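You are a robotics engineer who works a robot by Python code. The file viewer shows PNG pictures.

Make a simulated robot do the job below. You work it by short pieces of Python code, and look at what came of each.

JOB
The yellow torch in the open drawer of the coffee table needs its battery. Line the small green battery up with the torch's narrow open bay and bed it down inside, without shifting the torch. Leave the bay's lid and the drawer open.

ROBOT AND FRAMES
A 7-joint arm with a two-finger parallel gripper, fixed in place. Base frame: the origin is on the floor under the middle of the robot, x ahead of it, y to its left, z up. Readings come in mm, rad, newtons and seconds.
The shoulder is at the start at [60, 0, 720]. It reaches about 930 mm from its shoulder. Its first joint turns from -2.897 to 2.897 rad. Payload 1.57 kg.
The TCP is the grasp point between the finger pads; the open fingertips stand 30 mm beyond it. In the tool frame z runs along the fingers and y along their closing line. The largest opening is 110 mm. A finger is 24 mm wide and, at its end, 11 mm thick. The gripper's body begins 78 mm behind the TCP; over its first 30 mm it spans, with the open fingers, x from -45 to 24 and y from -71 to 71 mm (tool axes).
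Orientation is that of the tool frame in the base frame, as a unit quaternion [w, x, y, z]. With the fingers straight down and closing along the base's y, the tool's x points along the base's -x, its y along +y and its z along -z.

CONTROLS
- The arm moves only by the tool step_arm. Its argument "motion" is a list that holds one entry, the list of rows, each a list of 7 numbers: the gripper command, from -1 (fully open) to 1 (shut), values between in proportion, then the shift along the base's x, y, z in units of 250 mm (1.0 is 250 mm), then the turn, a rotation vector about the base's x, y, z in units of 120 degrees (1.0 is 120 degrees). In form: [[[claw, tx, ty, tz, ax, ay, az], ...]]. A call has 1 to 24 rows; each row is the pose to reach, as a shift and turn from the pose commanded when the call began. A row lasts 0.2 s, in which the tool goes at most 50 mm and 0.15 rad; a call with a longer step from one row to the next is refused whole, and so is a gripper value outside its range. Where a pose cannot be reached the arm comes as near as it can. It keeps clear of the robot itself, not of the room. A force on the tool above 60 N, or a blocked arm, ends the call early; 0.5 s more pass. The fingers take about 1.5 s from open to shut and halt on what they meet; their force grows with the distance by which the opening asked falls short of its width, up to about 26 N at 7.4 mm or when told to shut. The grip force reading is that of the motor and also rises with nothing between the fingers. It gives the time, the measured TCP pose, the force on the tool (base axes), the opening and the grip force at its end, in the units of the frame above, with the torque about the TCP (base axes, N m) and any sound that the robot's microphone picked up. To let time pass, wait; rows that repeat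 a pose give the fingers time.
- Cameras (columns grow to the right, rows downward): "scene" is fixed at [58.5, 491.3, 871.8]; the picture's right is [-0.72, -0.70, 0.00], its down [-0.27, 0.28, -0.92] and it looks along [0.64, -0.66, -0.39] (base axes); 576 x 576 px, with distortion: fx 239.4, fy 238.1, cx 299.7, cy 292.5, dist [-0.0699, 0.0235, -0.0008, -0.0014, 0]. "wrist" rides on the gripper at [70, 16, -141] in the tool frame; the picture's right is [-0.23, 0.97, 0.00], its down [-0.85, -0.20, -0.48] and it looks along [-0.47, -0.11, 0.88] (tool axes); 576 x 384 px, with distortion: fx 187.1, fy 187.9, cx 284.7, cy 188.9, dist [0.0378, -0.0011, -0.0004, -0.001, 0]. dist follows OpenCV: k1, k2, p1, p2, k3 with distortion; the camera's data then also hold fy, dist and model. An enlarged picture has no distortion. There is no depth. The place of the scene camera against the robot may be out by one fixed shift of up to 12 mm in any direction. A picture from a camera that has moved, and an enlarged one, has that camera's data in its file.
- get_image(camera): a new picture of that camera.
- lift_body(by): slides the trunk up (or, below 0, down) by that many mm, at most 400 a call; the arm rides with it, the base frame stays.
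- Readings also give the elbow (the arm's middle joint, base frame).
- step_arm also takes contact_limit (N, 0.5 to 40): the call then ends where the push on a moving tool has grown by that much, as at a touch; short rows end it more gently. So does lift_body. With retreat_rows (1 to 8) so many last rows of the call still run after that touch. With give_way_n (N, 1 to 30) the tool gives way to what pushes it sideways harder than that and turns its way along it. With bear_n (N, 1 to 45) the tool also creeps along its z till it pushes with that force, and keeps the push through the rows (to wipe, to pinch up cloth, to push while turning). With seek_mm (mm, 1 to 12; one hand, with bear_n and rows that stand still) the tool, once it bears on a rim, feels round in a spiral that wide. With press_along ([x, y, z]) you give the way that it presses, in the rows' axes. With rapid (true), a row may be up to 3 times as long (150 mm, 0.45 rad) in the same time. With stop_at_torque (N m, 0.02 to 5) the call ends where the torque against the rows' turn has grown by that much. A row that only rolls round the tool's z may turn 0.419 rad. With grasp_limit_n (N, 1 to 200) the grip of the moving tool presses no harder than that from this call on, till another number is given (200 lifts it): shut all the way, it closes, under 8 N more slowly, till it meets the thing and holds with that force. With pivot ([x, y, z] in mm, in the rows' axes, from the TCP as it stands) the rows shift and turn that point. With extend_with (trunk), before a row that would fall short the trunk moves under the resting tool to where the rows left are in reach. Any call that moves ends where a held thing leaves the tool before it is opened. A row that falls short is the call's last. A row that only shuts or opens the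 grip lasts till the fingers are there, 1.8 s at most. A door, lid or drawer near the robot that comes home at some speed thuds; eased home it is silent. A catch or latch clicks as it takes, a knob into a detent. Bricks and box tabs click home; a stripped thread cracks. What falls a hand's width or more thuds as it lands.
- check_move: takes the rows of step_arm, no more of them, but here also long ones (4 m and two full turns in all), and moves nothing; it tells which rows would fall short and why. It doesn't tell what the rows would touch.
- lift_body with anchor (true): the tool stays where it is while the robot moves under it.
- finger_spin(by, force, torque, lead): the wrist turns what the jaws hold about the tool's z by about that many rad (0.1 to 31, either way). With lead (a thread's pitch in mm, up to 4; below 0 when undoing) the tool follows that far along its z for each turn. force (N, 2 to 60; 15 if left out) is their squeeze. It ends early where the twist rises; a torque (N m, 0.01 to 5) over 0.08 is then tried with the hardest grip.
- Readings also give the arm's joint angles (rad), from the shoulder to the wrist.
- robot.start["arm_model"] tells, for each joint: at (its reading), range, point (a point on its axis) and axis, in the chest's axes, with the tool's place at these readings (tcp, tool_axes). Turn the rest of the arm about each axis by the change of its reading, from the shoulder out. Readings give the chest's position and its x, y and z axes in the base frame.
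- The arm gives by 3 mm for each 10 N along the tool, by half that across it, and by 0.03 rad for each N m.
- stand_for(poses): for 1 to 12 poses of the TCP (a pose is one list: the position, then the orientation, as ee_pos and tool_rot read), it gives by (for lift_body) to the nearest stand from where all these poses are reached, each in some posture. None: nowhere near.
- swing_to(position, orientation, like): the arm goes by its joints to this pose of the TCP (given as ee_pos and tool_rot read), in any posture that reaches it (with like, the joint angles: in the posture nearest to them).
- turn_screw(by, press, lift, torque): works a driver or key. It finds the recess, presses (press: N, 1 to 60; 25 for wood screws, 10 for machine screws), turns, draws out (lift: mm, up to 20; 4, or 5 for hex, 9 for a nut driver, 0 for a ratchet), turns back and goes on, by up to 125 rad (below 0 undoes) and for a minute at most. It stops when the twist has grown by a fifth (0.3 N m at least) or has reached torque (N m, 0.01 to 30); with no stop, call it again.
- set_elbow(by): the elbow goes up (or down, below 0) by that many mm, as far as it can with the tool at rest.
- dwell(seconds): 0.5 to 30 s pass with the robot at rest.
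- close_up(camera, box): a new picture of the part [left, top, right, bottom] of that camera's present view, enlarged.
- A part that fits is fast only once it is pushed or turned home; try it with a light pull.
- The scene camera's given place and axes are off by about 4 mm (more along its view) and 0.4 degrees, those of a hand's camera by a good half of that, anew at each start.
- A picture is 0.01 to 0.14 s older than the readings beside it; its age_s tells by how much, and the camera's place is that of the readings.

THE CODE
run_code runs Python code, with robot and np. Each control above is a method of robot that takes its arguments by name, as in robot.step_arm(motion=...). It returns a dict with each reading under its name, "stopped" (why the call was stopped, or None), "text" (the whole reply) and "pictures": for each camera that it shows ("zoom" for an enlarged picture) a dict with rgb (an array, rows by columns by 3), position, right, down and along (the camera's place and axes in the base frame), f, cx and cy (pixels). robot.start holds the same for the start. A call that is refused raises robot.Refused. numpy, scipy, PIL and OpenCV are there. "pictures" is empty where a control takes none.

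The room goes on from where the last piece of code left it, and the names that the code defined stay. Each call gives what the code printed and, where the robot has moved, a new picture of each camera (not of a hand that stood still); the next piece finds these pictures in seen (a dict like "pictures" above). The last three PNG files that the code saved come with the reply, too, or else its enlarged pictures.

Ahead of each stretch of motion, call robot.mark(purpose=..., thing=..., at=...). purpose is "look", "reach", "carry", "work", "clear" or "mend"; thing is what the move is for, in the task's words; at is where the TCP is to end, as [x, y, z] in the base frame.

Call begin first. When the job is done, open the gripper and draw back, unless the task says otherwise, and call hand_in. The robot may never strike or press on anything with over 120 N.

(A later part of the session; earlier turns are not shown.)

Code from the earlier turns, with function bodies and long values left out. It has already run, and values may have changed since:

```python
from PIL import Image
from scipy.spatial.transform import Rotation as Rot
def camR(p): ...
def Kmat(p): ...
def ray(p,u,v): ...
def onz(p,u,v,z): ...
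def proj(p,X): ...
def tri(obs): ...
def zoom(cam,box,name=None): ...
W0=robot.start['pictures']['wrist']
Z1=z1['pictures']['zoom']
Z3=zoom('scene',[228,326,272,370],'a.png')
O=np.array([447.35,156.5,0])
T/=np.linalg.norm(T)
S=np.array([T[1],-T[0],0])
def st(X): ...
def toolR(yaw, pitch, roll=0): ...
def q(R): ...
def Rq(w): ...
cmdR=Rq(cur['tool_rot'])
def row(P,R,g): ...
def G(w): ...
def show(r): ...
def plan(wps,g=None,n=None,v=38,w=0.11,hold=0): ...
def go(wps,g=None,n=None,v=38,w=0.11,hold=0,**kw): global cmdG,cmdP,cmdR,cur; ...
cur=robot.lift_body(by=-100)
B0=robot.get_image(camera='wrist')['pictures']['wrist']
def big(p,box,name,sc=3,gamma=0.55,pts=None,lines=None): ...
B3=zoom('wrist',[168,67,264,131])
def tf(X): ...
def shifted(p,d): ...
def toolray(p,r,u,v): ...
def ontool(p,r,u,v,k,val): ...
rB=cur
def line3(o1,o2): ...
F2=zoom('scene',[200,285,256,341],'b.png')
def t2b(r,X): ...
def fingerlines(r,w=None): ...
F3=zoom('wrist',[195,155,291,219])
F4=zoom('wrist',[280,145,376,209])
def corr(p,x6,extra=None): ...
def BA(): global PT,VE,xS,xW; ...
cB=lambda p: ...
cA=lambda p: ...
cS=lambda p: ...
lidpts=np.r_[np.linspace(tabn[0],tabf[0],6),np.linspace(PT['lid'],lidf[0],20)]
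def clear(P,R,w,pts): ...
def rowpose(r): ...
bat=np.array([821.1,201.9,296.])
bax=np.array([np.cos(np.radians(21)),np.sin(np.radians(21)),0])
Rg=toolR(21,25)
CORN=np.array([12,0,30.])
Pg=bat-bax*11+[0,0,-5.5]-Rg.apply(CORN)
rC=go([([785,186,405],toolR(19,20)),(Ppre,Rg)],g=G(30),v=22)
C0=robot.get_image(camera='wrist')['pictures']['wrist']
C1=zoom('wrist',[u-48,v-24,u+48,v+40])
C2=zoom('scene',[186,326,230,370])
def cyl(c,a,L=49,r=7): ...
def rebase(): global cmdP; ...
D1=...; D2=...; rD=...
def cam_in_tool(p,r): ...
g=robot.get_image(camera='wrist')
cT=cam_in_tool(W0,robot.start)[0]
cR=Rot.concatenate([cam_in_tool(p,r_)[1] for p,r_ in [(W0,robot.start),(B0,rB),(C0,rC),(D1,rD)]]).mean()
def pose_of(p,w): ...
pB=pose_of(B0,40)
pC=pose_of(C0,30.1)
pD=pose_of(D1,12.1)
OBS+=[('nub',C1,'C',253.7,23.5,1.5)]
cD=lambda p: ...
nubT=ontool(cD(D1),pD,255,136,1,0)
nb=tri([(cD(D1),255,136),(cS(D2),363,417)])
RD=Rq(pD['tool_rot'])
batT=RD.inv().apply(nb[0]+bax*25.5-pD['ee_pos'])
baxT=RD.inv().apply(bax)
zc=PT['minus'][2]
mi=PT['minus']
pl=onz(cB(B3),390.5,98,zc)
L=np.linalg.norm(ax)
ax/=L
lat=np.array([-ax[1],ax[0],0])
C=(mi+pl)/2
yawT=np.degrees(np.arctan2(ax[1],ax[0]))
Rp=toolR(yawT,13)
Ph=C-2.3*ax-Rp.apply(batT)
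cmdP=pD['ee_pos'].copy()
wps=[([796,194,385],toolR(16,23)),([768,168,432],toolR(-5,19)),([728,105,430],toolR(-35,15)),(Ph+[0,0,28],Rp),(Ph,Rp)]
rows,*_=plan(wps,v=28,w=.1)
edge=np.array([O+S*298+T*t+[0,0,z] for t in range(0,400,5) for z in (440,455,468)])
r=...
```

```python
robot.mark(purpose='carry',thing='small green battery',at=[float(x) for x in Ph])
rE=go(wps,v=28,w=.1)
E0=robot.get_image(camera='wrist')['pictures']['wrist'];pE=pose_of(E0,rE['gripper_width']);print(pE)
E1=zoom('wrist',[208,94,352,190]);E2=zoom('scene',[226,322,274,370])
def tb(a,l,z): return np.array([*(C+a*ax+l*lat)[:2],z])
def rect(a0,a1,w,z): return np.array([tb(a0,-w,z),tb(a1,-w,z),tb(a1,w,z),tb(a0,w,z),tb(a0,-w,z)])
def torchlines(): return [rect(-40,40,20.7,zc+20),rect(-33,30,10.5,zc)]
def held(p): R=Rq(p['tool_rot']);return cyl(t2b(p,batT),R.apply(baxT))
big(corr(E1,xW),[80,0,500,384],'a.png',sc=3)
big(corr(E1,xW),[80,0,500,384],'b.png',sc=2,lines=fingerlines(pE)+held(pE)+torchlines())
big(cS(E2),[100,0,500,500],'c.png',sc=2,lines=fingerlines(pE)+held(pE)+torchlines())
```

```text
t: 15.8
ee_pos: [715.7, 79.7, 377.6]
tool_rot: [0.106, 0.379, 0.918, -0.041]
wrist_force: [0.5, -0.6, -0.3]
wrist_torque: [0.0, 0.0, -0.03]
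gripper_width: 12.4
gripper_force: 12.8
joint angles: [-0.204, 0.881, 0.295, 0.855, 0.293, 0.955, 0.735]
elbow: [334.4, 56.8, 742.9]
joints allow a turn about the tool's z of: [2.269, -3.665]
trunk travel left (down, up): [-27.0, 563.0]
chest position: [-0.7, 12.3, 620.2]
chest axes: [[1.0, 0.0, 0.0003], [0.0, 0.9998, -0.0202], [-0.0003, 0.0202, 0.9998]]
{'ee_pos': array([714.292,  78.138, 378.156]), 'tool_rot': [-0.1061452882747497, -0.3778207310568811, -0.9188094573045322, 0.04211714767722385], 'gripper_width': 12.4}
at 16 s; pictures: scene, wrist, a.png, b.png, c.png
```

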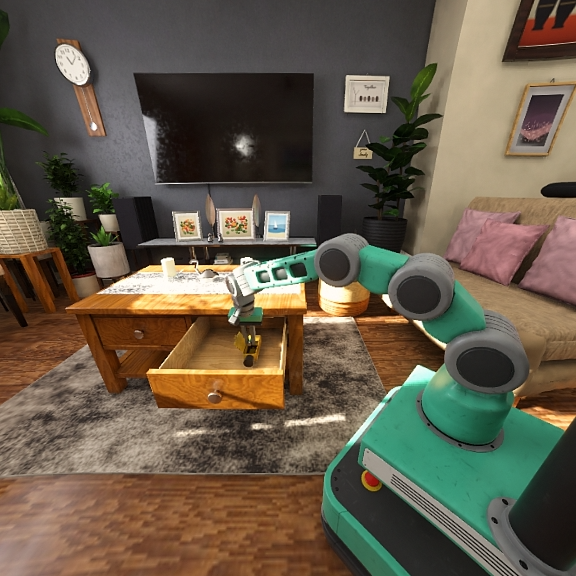

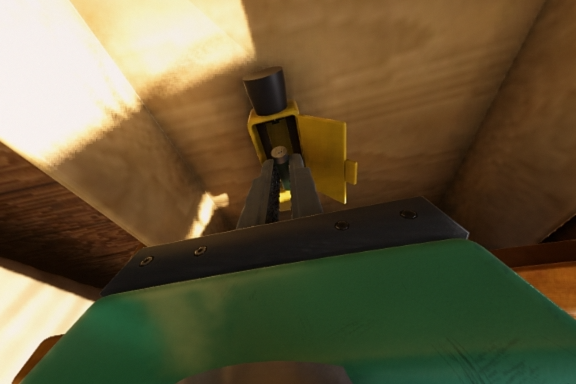

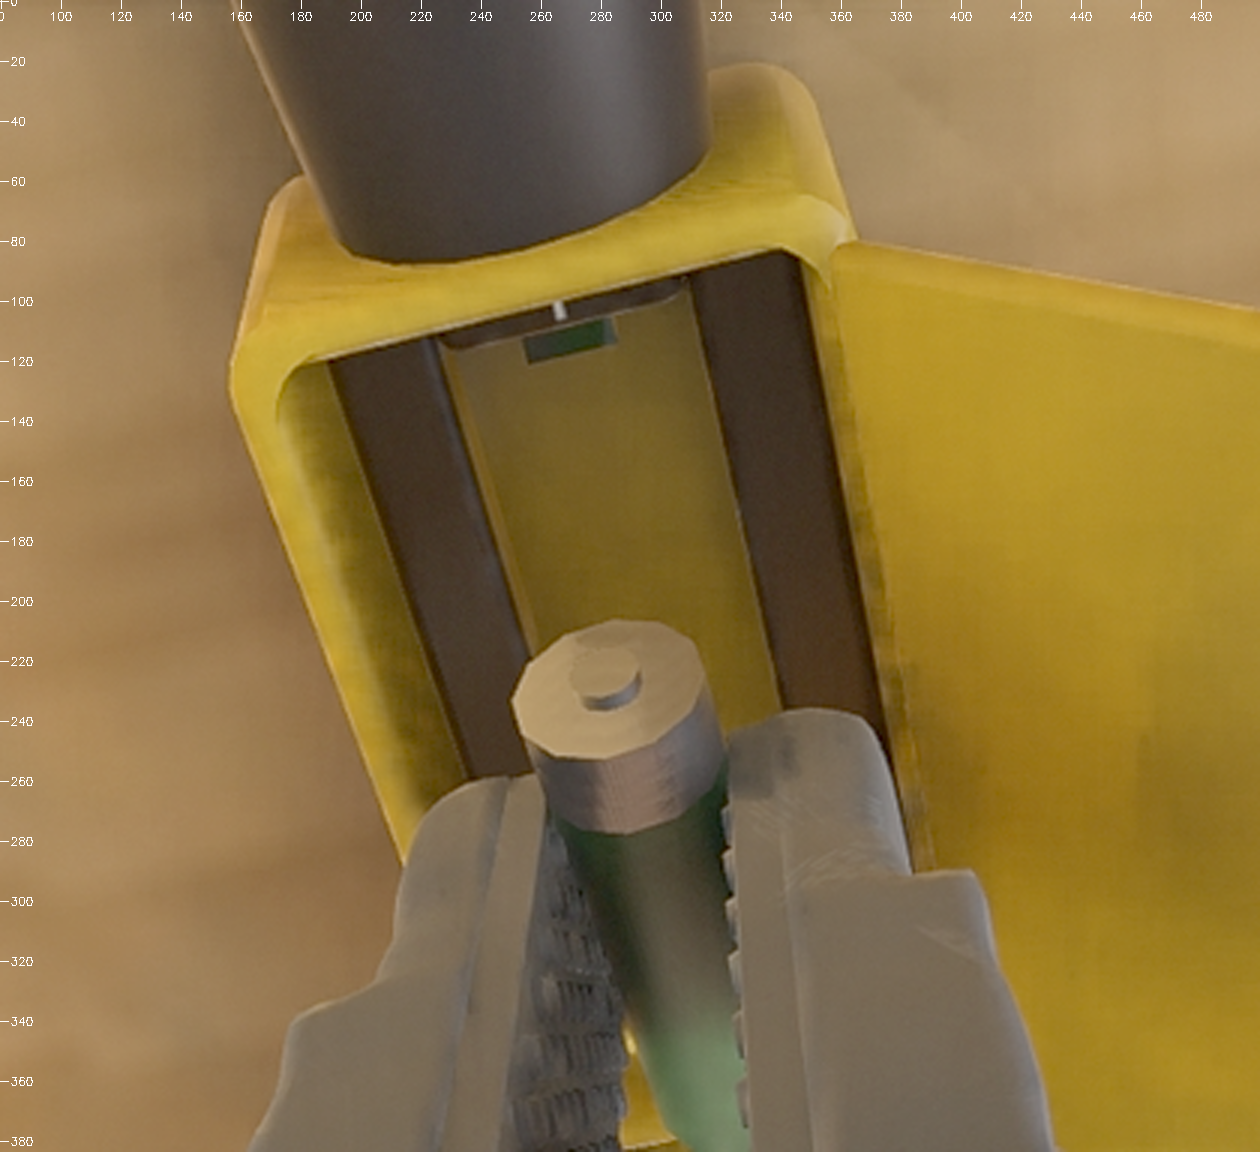

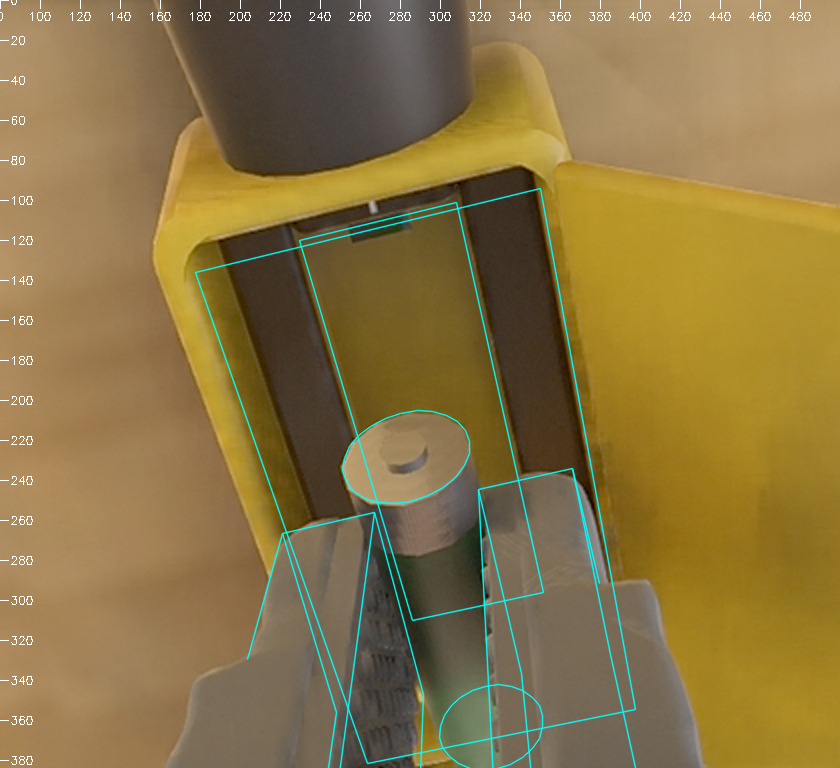

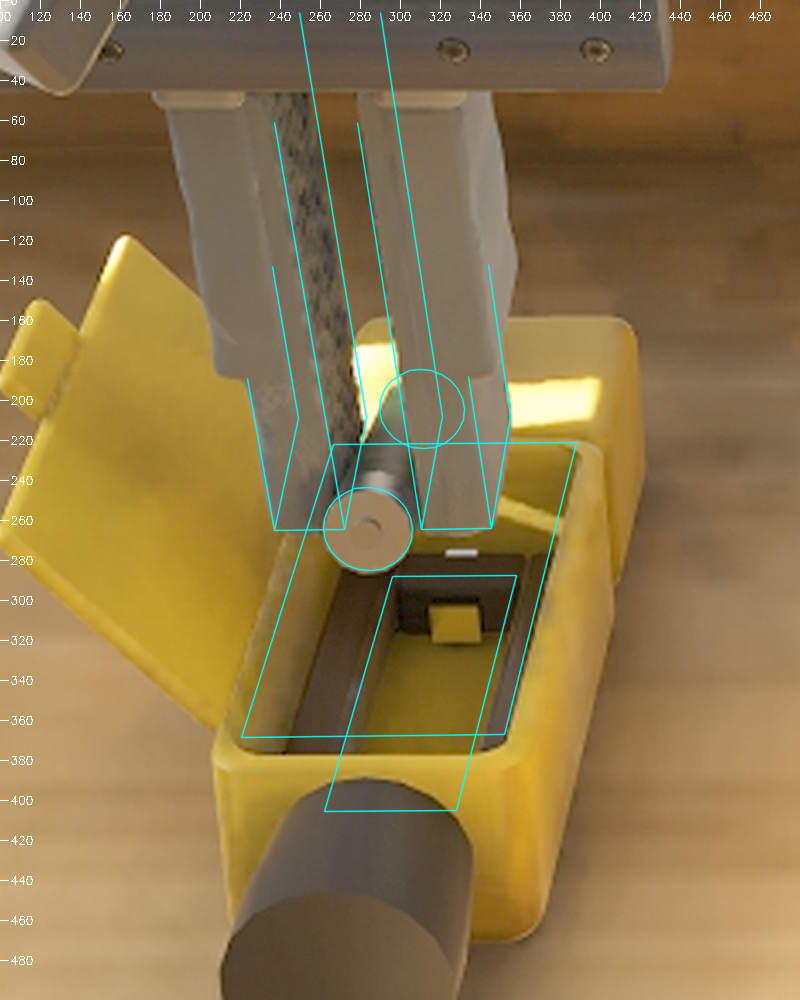

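```python
cE=corr(E1,xW)
for nm,uv,z in [('R out',(189,121),zc),('R out',(236,257),zc),('R in',(227,113),zc),('R in',(258,217),zc),('L in',(310.5,96),zc),('L in',(341,236),zc),('L out',(347,88),zc),('L out',(375,244),zc),('plus',(266,103),zc),
   ('ptR',(256,121),zc-3),('ptL',(285.5,114),zc-3),('rimR',(172,140),zc+19),('rimR',(214,262),zc+19),('outR',(158,140),zc+17),('outR',(213,285),zc+17),('near',(260,101),zc+19)]:
    print(nm,tf(onz(cE,*uv,z)))
for o in ([(cE,256,121),(cB(B3),354.5,106)],[(cE,285.5,114),(cB(B3),386.5,137.5)]):
    X,e=tri(o);print(tf(X),e)
def status(p):
    for nm,X in [('tip near',[12,0,30]),('tip far',[-12,0,30]),('tcp',[0,0,0]),('+',batT-baxT*25.5),('-',batT+baxT*24.5)]: print(nm,tf(t2b(p,X)))
status(pE)
print((Rq(pE['tool_rot'])*Rp.inv()).as_rotvec(degrees=True))
```

```text
R out [-35.139 -20.664 303.935]
R out [  7.433 -20.229 303.935]
R in [-34.828 -10.531 303.935]
R in [ -3.788 -10.515 303.935]
L in [-34.011  11.404 303.935]
L in [  8.203  11.383 303.935]
L out [-33.8    20.899 303.935]
L out [ 13.371  20.675 303.935]
plus [-34.961  -0.105 303.935]
ptR [-29.804  -4.12  300.935]
ptL [-29.778   3.91  300.935]
rimR [-38.87  -22.43  322.935]
rimR [ -3.917 -22.803 322.935]
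outR [-38.874 -26.103 320.935]
outR [  4.362 -25.709 320.935]
near [-42.931   0.216 322.935]
[-29.613  -4.178 300.441] [np.float64(0.009200166733781667), np.float64(0.009200166733618845)]
[-29.889   3.935 301.224] [np.float64(0.009331941787585576), np.float64(0.009331941787442646)]
tip near [-16.423   0.754 346.216]
tip far [  6.951   0.86  351.661]
tcp [-11.542   0.689 378.156]
+ [-27.967   0.672 353.969]
- [ 20.973   0.955 343.734]
[ 0.034 -0.194  0.297]
at 16 s; pictures: none, as the robot has not moved
```

```python
Rf=toolR(yawT,11)
def at_corner(a,l,z,R): return tb(a,l,z)-R.apply(CORN)
cmdP=pE['ee_pos'].copy()
P1=at_corner(-14.5,0.15,330,Rf);P2=at_corner(-14.5,0.15,306,Rf)
print(P2,clear(P2,Rf,13,lidpts),clear(P2,Rf,13,edge),clear(P1,Rf,13,edge))
robot.mark(purpose='carry',thing='small green battery',at=[float(x) for x in P2])
rF=go([(P1,Rf),(P2,Rf)],n=12,contact_limit=2.5)
def look(w):
    H0=robot.get_image(camera='wrist')['pictures']['wrist'];p=pose_of(H0,w);status(p)
    H1=zoom('wrist',[222,118,342,198]);H2=zoom('scene',[226,322,274,370])
    big(corr(H1,xW),[80,0,500,384],'a.png',sc=3)
    big(corr(H1,xW),[80,0,500,384],'b.png',sc=2,lines=fingerlines(p)+held(p)+torchlines())
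    big(cS(H2),[100,100,500,500],'c.png',sc=2)
    return p,H1,H2
pF,H1,H2=look(rF['gripper_width'])
```

```text
[716.101  75.567 337.739] [40.6 30.2 42.3 93.7] [ 24.9  58.5 105.1 119.7] [ 22.2  52.5  83.5 119.9]
t: 19.1
ee_pos: [716.0, 77.6, 336.5]
tool_rot: [0.088, 0.38, 0.92, -0.037]
wrist_force: [-0.4, -0.2, -0.1]
wrist_torque: [-0.03, 0.02, -0.01]
gripper_width: 12.4
gripper_force: 13.3
joint angles: [-0.183, 0.972, 0.295, 0.805, 0.234, 0.944, 0.768]
elbow: [343.7, 51.6, 718.0]
joints allow a turn about the tool's z of: [2.269, -3.665]
trunk travel left (down, up): [-26.0, 564.0]
chest position: [-0.6, 12.3, 620.1]
chest axes: [[1.0, 0.0, 0.0002], [0.0, 0.9998, -0.0202], [-0.0002, 0.0202, 0.9998]]
stopped in row 12: the force on the tool changed by as much as was asked; the commanded pose now lies on the row's line, as far along as the tool got
tip near [-15.525  -0.665 305.182]
tip far [  8.036  -0.595 309.752]
tcp [ -9.457  -0.675 336.918]
+ [-26.772  -0.709 313.361]
- [ 21.753  -0.543 301.308]
at 19 s; pictures: scene, wrist, a.png, b.png, c.png
```

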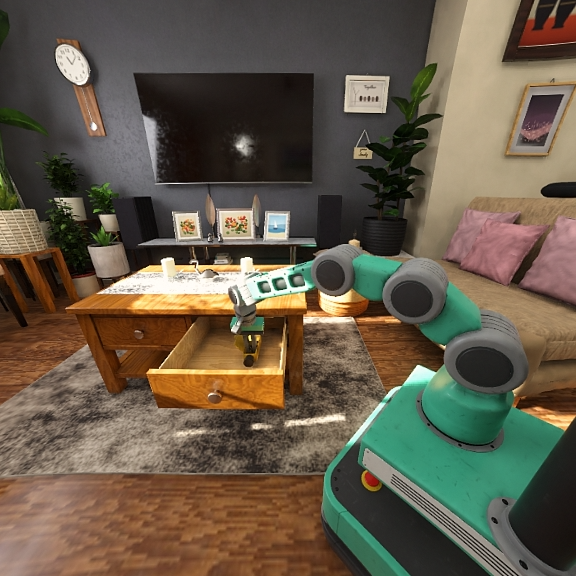

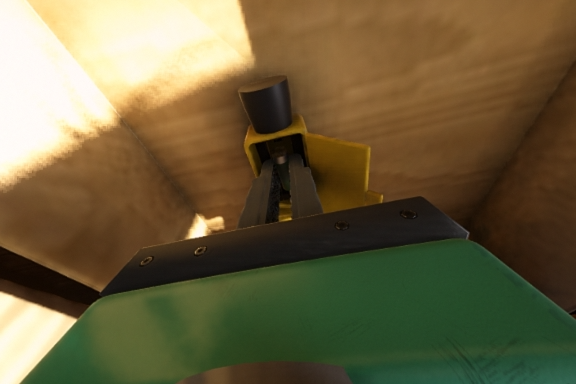

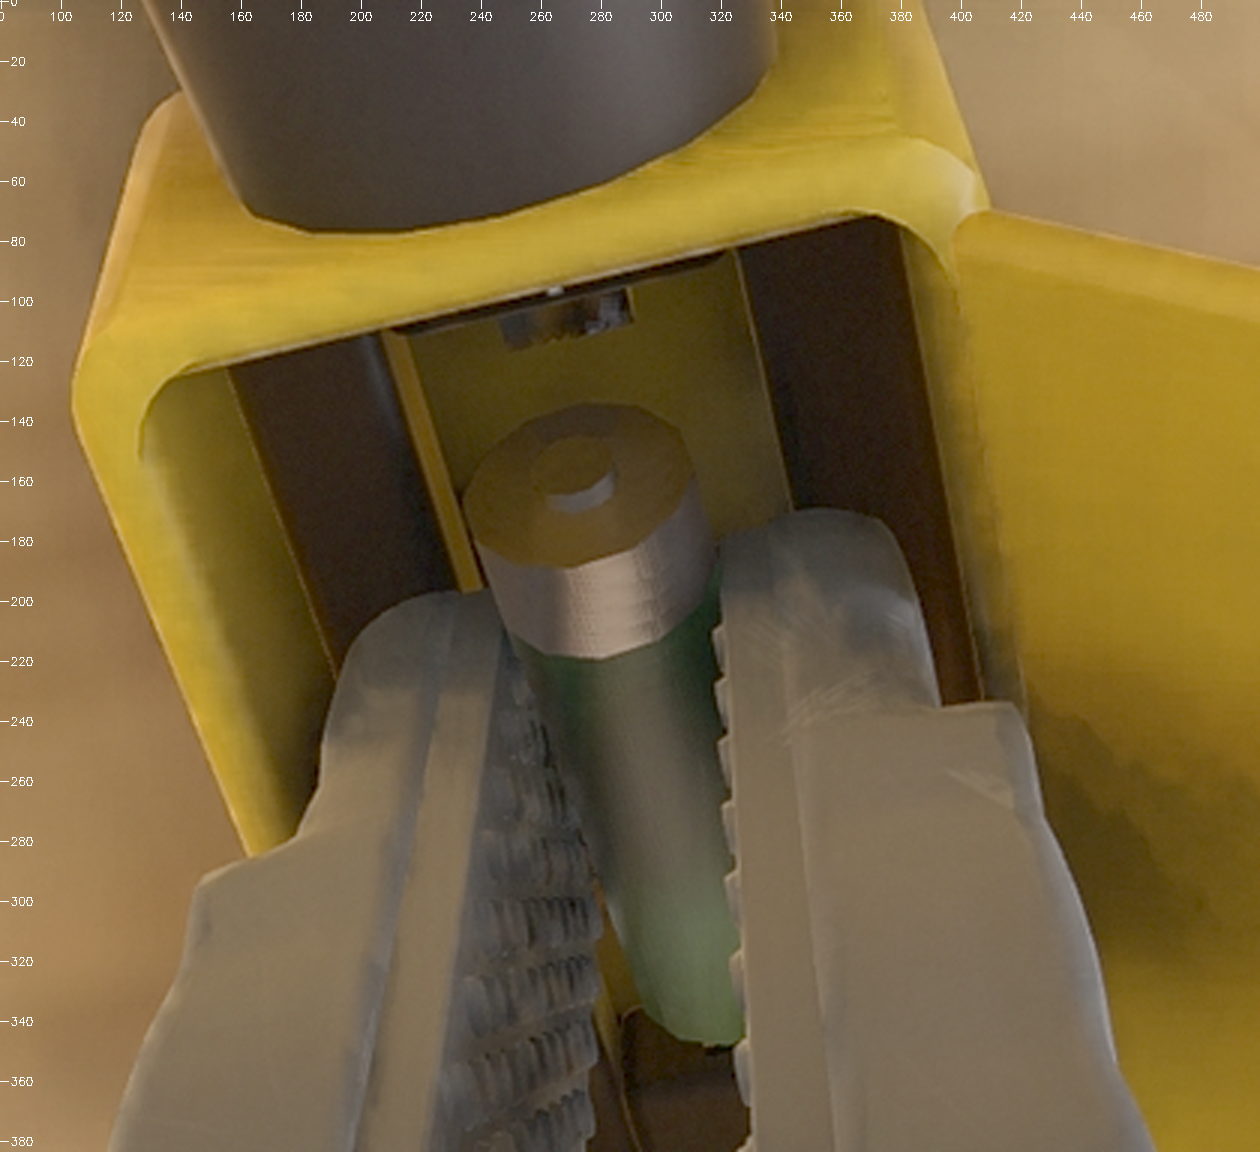

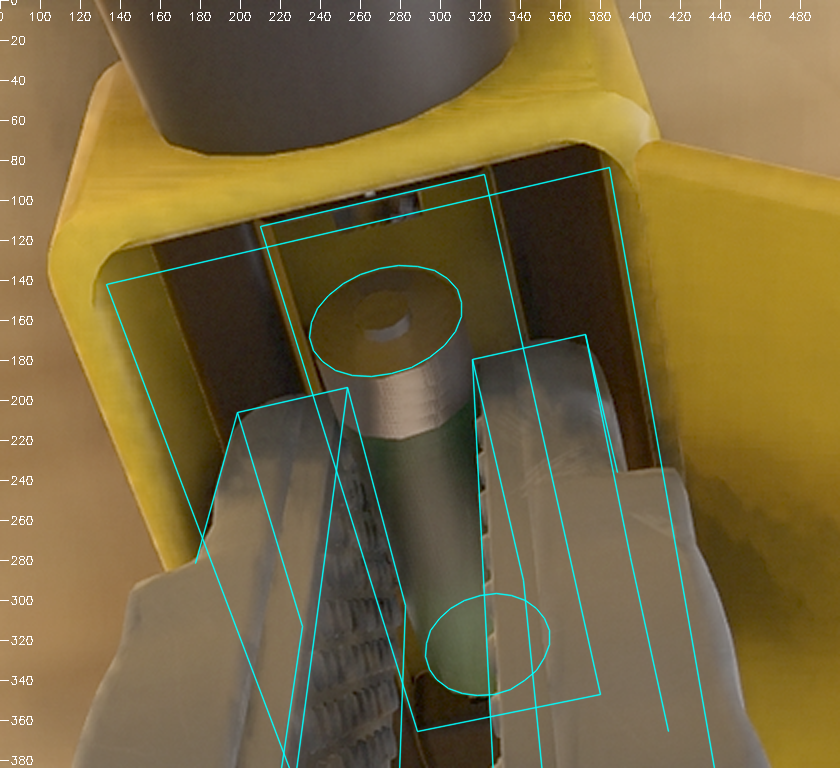

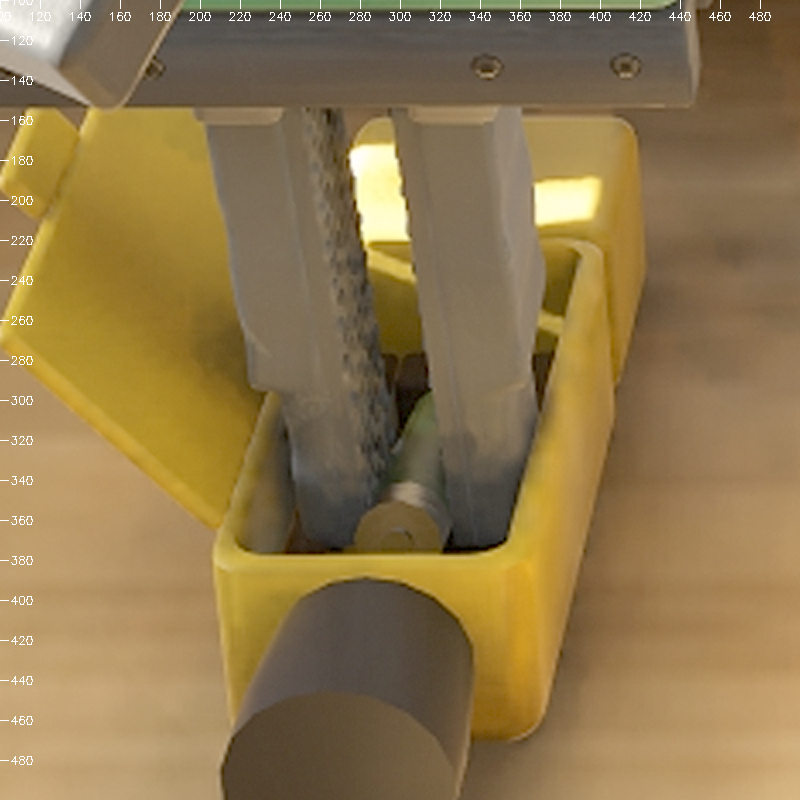

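```python
robot.mark(purpose='clear',thing='small green battery',at=[float(x) for x in cmdP])
rG=go([(cmdP.copy(),cmdR)],g=G(16.3),n=1)
pG,G1,G2=look(rG['gripper_width'])
```

```text
t: 20.0
ee_pos: [716.1, 78.1, 336.7]
tool_rot: [0.088, 0.38, 0.92, -0.037]
wrist_force: [-0.7, -0.2, 1.0]
mean force: [-0.15, -0.35, 0.09]
wrist_torque: [0.0, 0.04, -0.01]
gripper_width: 16.1
gripper_force: 0.1
joint angles: [-0.185, 0.974, 0.293, 0.803, 0.237, 0.944, 0.768]
elbow: [343.7, 51.6, 718.0]
joints allow a turn about the tool's z of: [2.269, -3.665]
trunk travel left (down, up): [-26.0, 564.0]
chest position: [-0.7, 12.3, 620.2]
chest axes: [[1.0, -0.0001, 0.0003], [0.0001, 0.9998, -0.0202], [-0.0003, 0.0202, 0.9998]]
tip near [-15.468   0.182 304.128]
tip far [  8.093   0.239 308.699]
tcp [ -9.401   0.246 335.865]
+ [-26.716   0.172 312.307]
- [ 21.81    0.254 300.255]
at 20 s; pictures: scene, wrist, a.png, b.png, c.png
```

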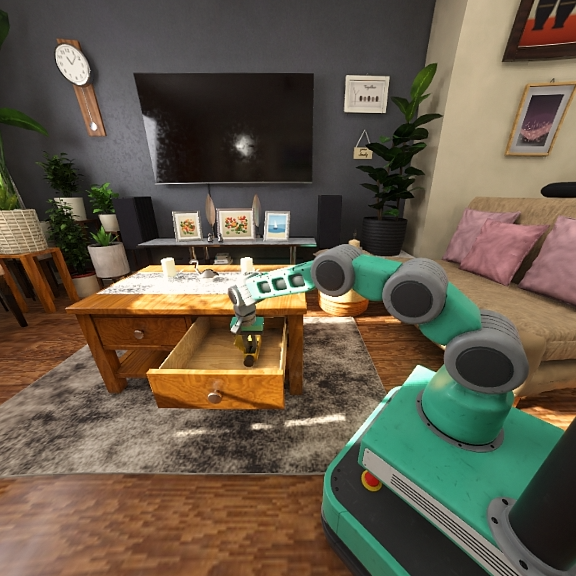

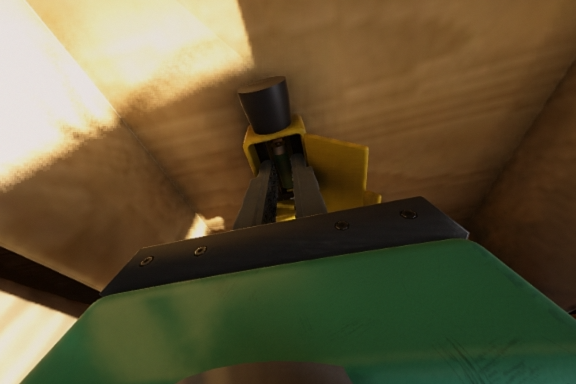

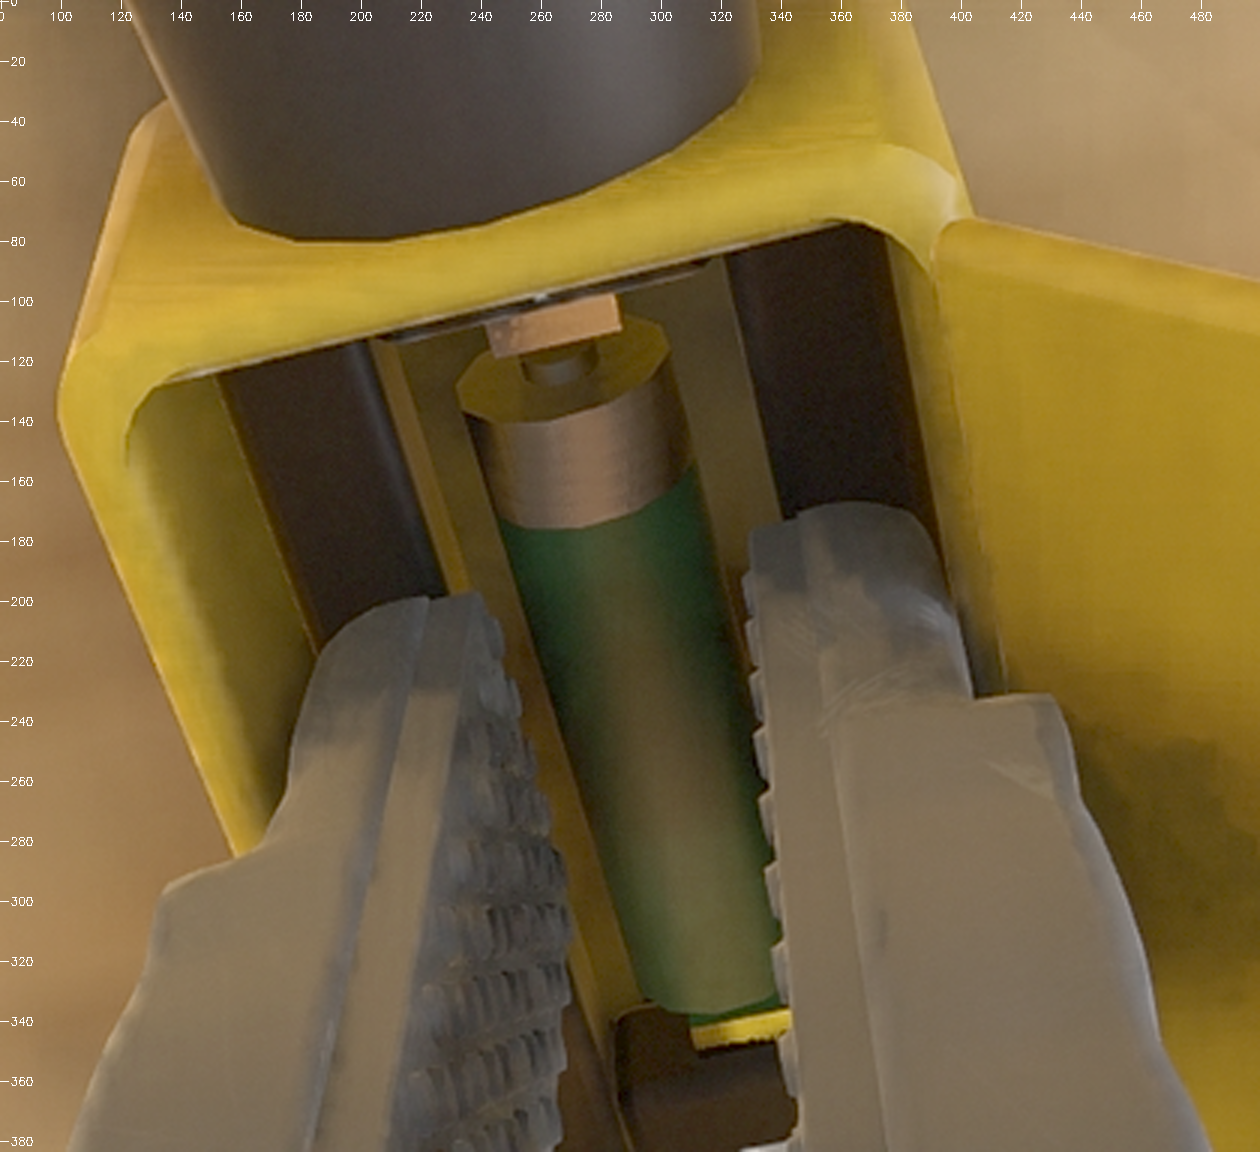

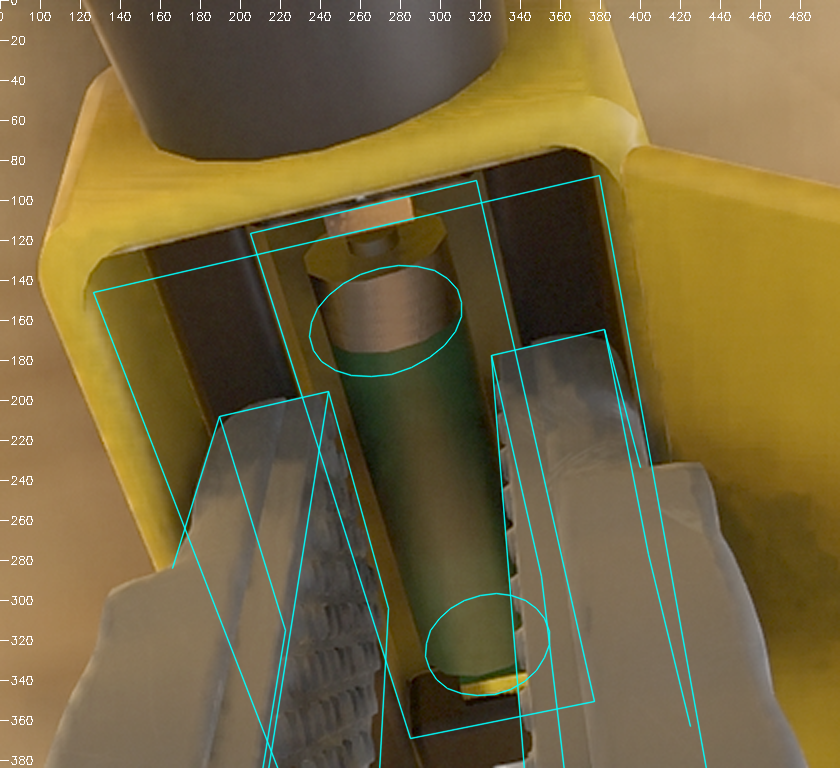

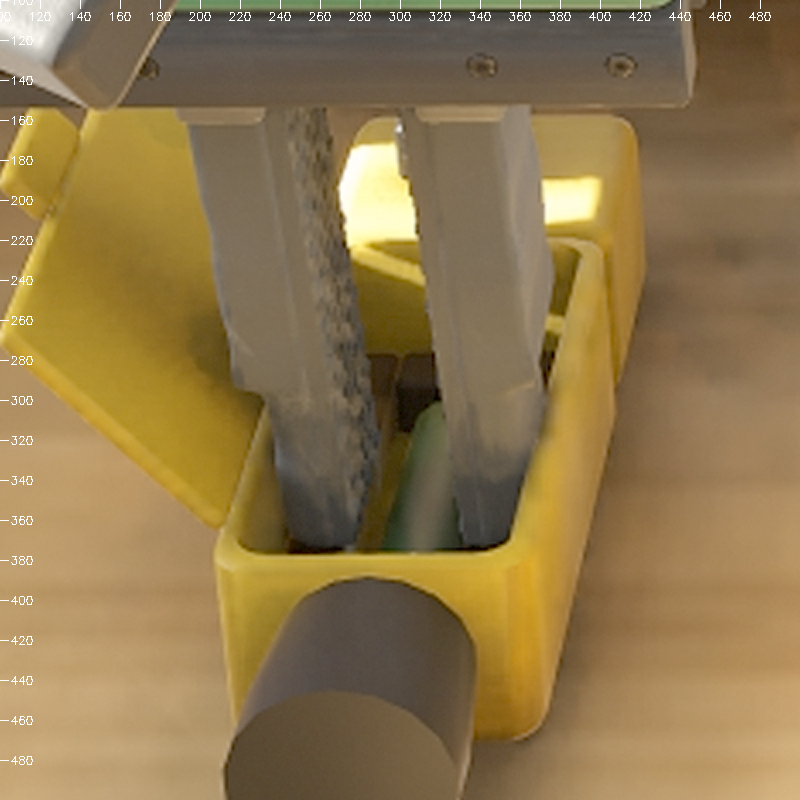

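```python
cG=corr(G1,xW)
for z in (297,299.5,302):
    a=onz(cG,231.5,129,z);b=onz(cG,303,116,z);print(z,'diam',np.linalg.norm(a-b),'+ face',tf((a+b)/2),'- top',tf(onz(cG,316,338,z+6.8)))
X,e=tri([(cG,316,338),(cS(G2),324,301)]);print('far top',tf(X),e)
cH=corr(H1,xW);print('diam when held',np.linalg.norm(onz(cH,234,168,313)-onz(cH,311,156,313)))
big(cG,[180,60,420,384],'a.png',sc=3,lines=cyl(tb(-2.2,0,299.5),ax,L=48.5,r=6.9))
big(cS(G2),[200,200,420,420],'b.png',sc=4,lines=cyl(tb(-2.2,0,299.5),ax,L=48.5,r=6.9))
```

```text
297 diam 13.959588565559631 + face [-25.777  -0.524 297.   ] - top [ 23.172  -1.848 303.8  ]
299.5 diam 13.741779516573384 + face [-26.952  -0.267 299.5  ] - top [ 21.148  -1.558 306.3  ]
302 diam 13.523970467587219 + face [-28.126  -0.01  302.   ] - top [ 19.125  -1.268 308.8  ]
far top [ 21.289  -1.132 305.334] [np.float64(0.7059985692294728), np.float64(0.7059985692294769)]
diam when held 13.98347975735913
at 20 s; pictures: a.png, b.png
```

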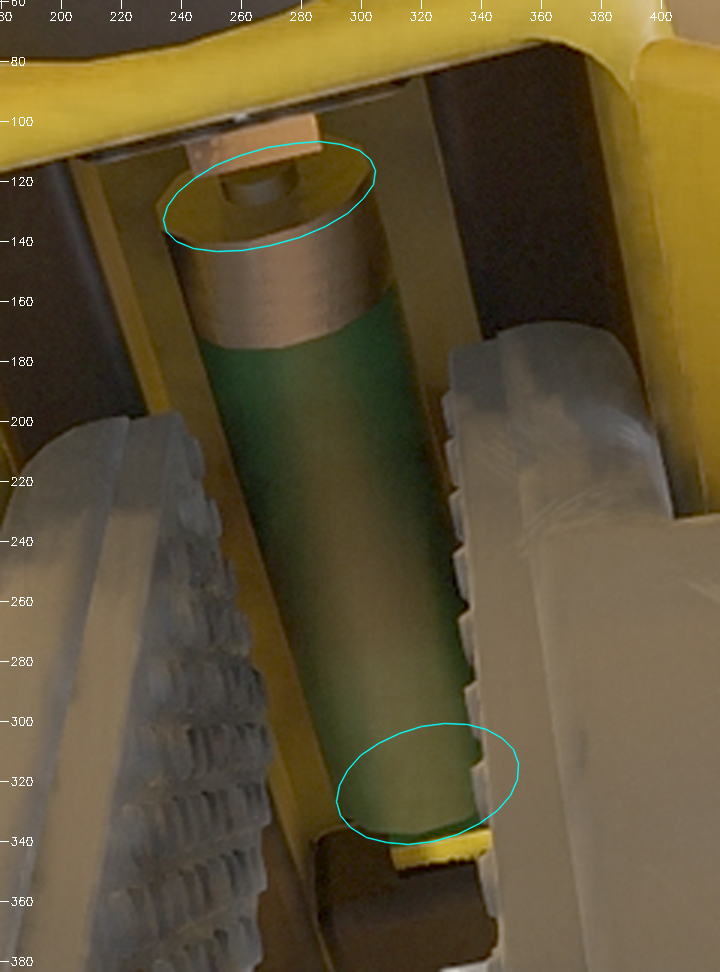

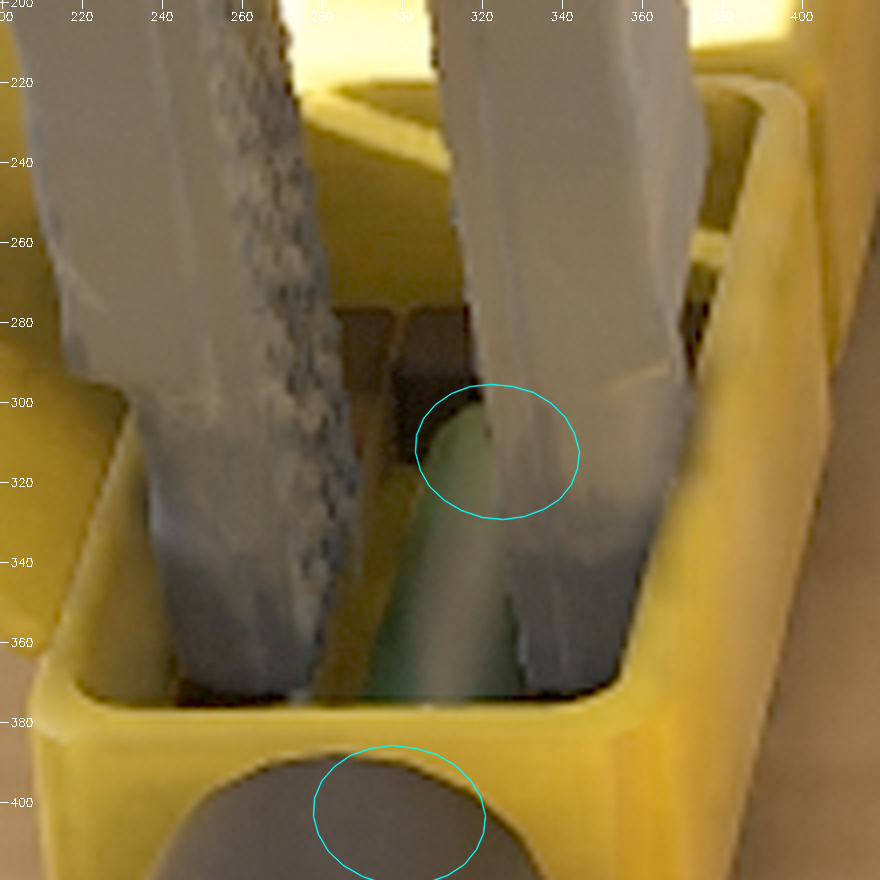

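```python
cmdP=pG['ee_pos'].copy();R_=cmdR
base=cmdP-0.4*lat
pts=[base+[0,0,h] for h in (2,6,11,17,25,37,55)]+[base+[0,0,h]-ax*b for h,b in ((80,5),(108,17),(135,37),(158,60),(173,80),(180,92),(182,96))]
rows=[row(P,R_,G(16.3) if P[2]<430 else -1) for P in pts]
rows+=[rows[-1]]*2
print(robot.check_move(motion=[rows])['text'])
robot.mark(purpose='clear',thing='yellow torch',at=[float(x) for x in pts[-1]])
cur=robot.step_arm(motion=[rows]);print(cur['text'])
cmdP=pts[-1];cmdG=-1
K0=robot.get_image(camera='wrist')['pictures']['wrist'];u,v=proj(K0,tb(0,0,305))[0]
K1=zoom('wrist',[u-48,v-32,u+48,v+32],'a.png')
K2=zoom('scene',[228,326,272,370])
Image.fromarray(np.hstack([Z3['rgb'],K2['rgb']])).save('b.png')
K3=zoom('scene',[140,270,310,440]);Image.fromarray(np.hstack([Z1['rgb'],K3['rgb']])).save('c.png')
```

```text
every row is in reach
t: 23.3
ee_pos: [647.4, 144.4, 518.7]
tool_rot: [0.09, 0.381, 0.92, -0.035]
wrist_force: [-0.5, 0.3, 0.4]
mean force: [-0.15, 0.29, 0.26]
wrist_torque: [-0.01, -0.01, -0.01]
gripper_width: 109.8
gripper_force: 0.0
joint angles: [-0.332, 0.527, 0.29, 1.065, 0.368, 1.14, 0.773]
elbow: [266.6, 72.8, 834.4]
joints allow a turn about the tool's z of: [2.269, -3.665]
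trunk travel left (down, up): [-26.0, 564.0]
chest position: [-0.6, 12.3, 620.2]
chest axes: [[1.0, 0.0, 0.0002], [0.0, 0.9998, -0.0202], [-0.0002, 0.0202, 0.9998]]
at 23 s; pictures: scene, wrist, a.png, b.png, c.png
```

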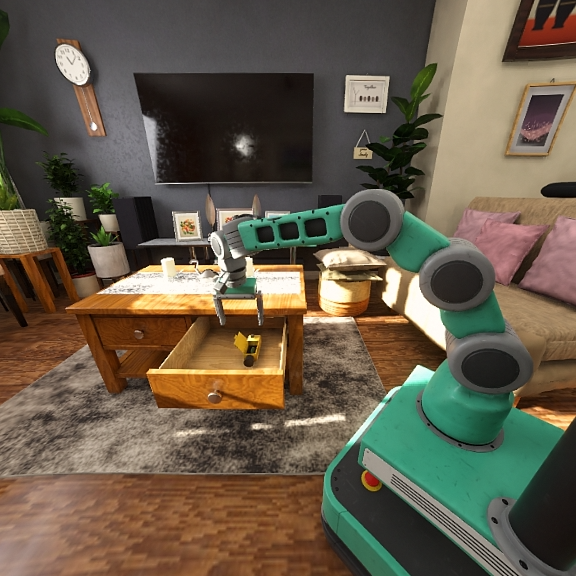

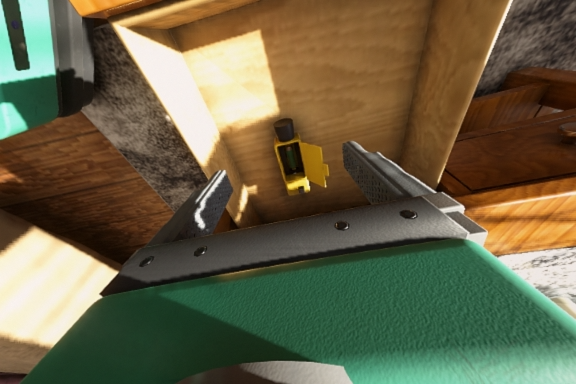

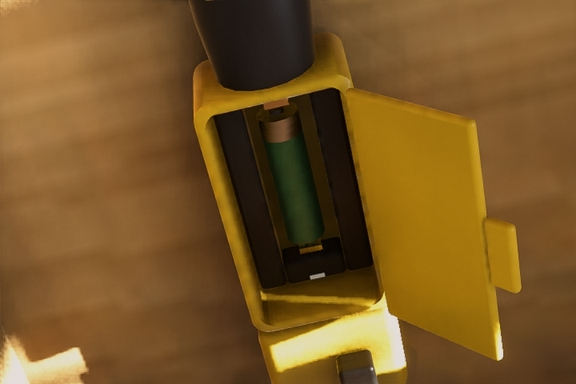

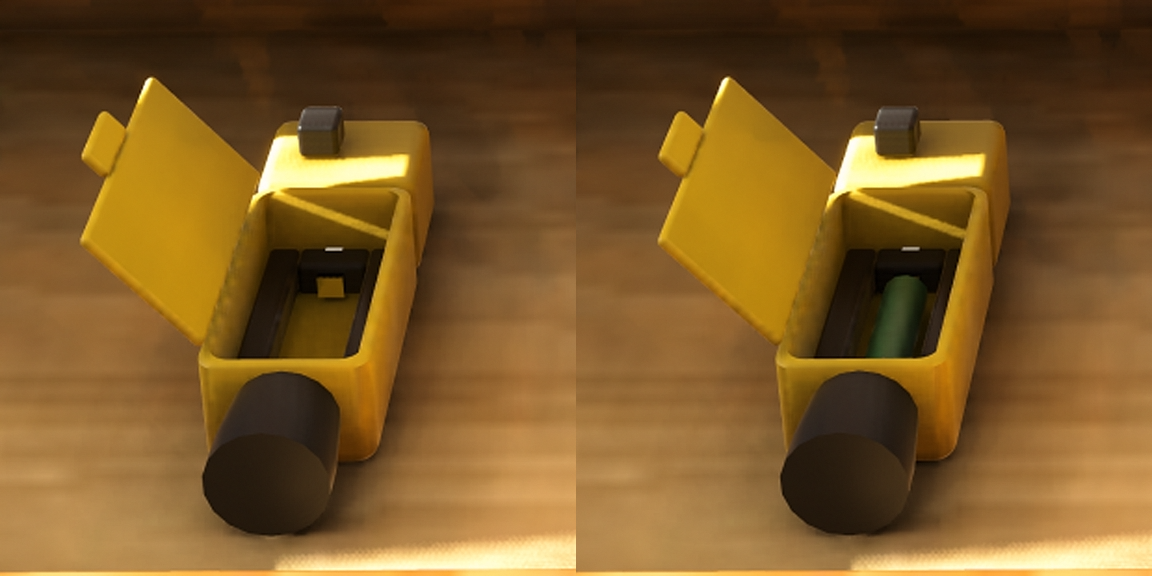

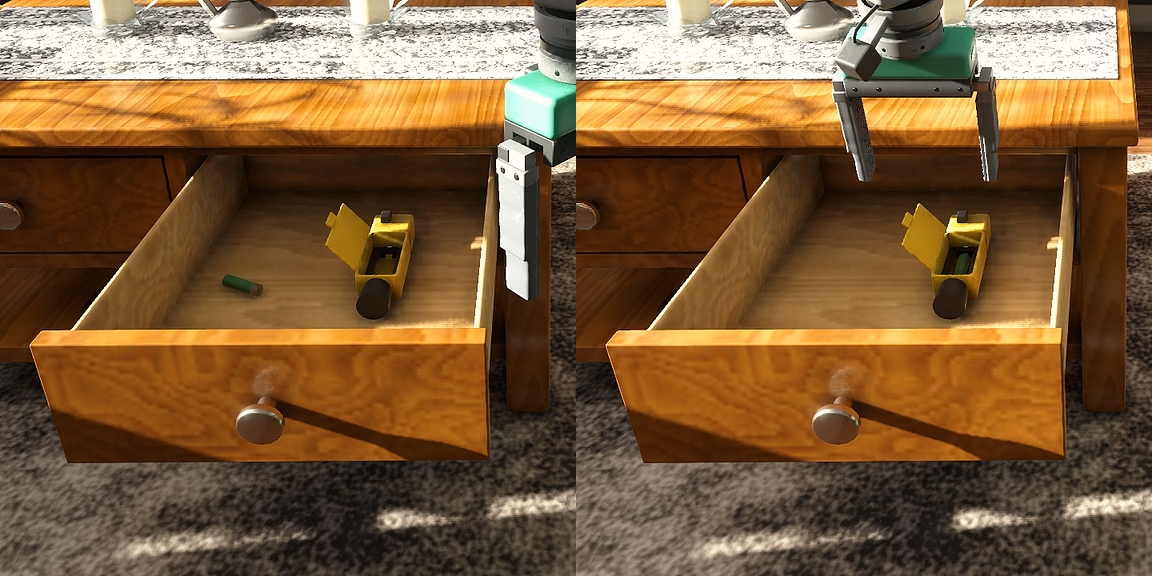

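Request:
hand_in()

```text
Handed in.
```

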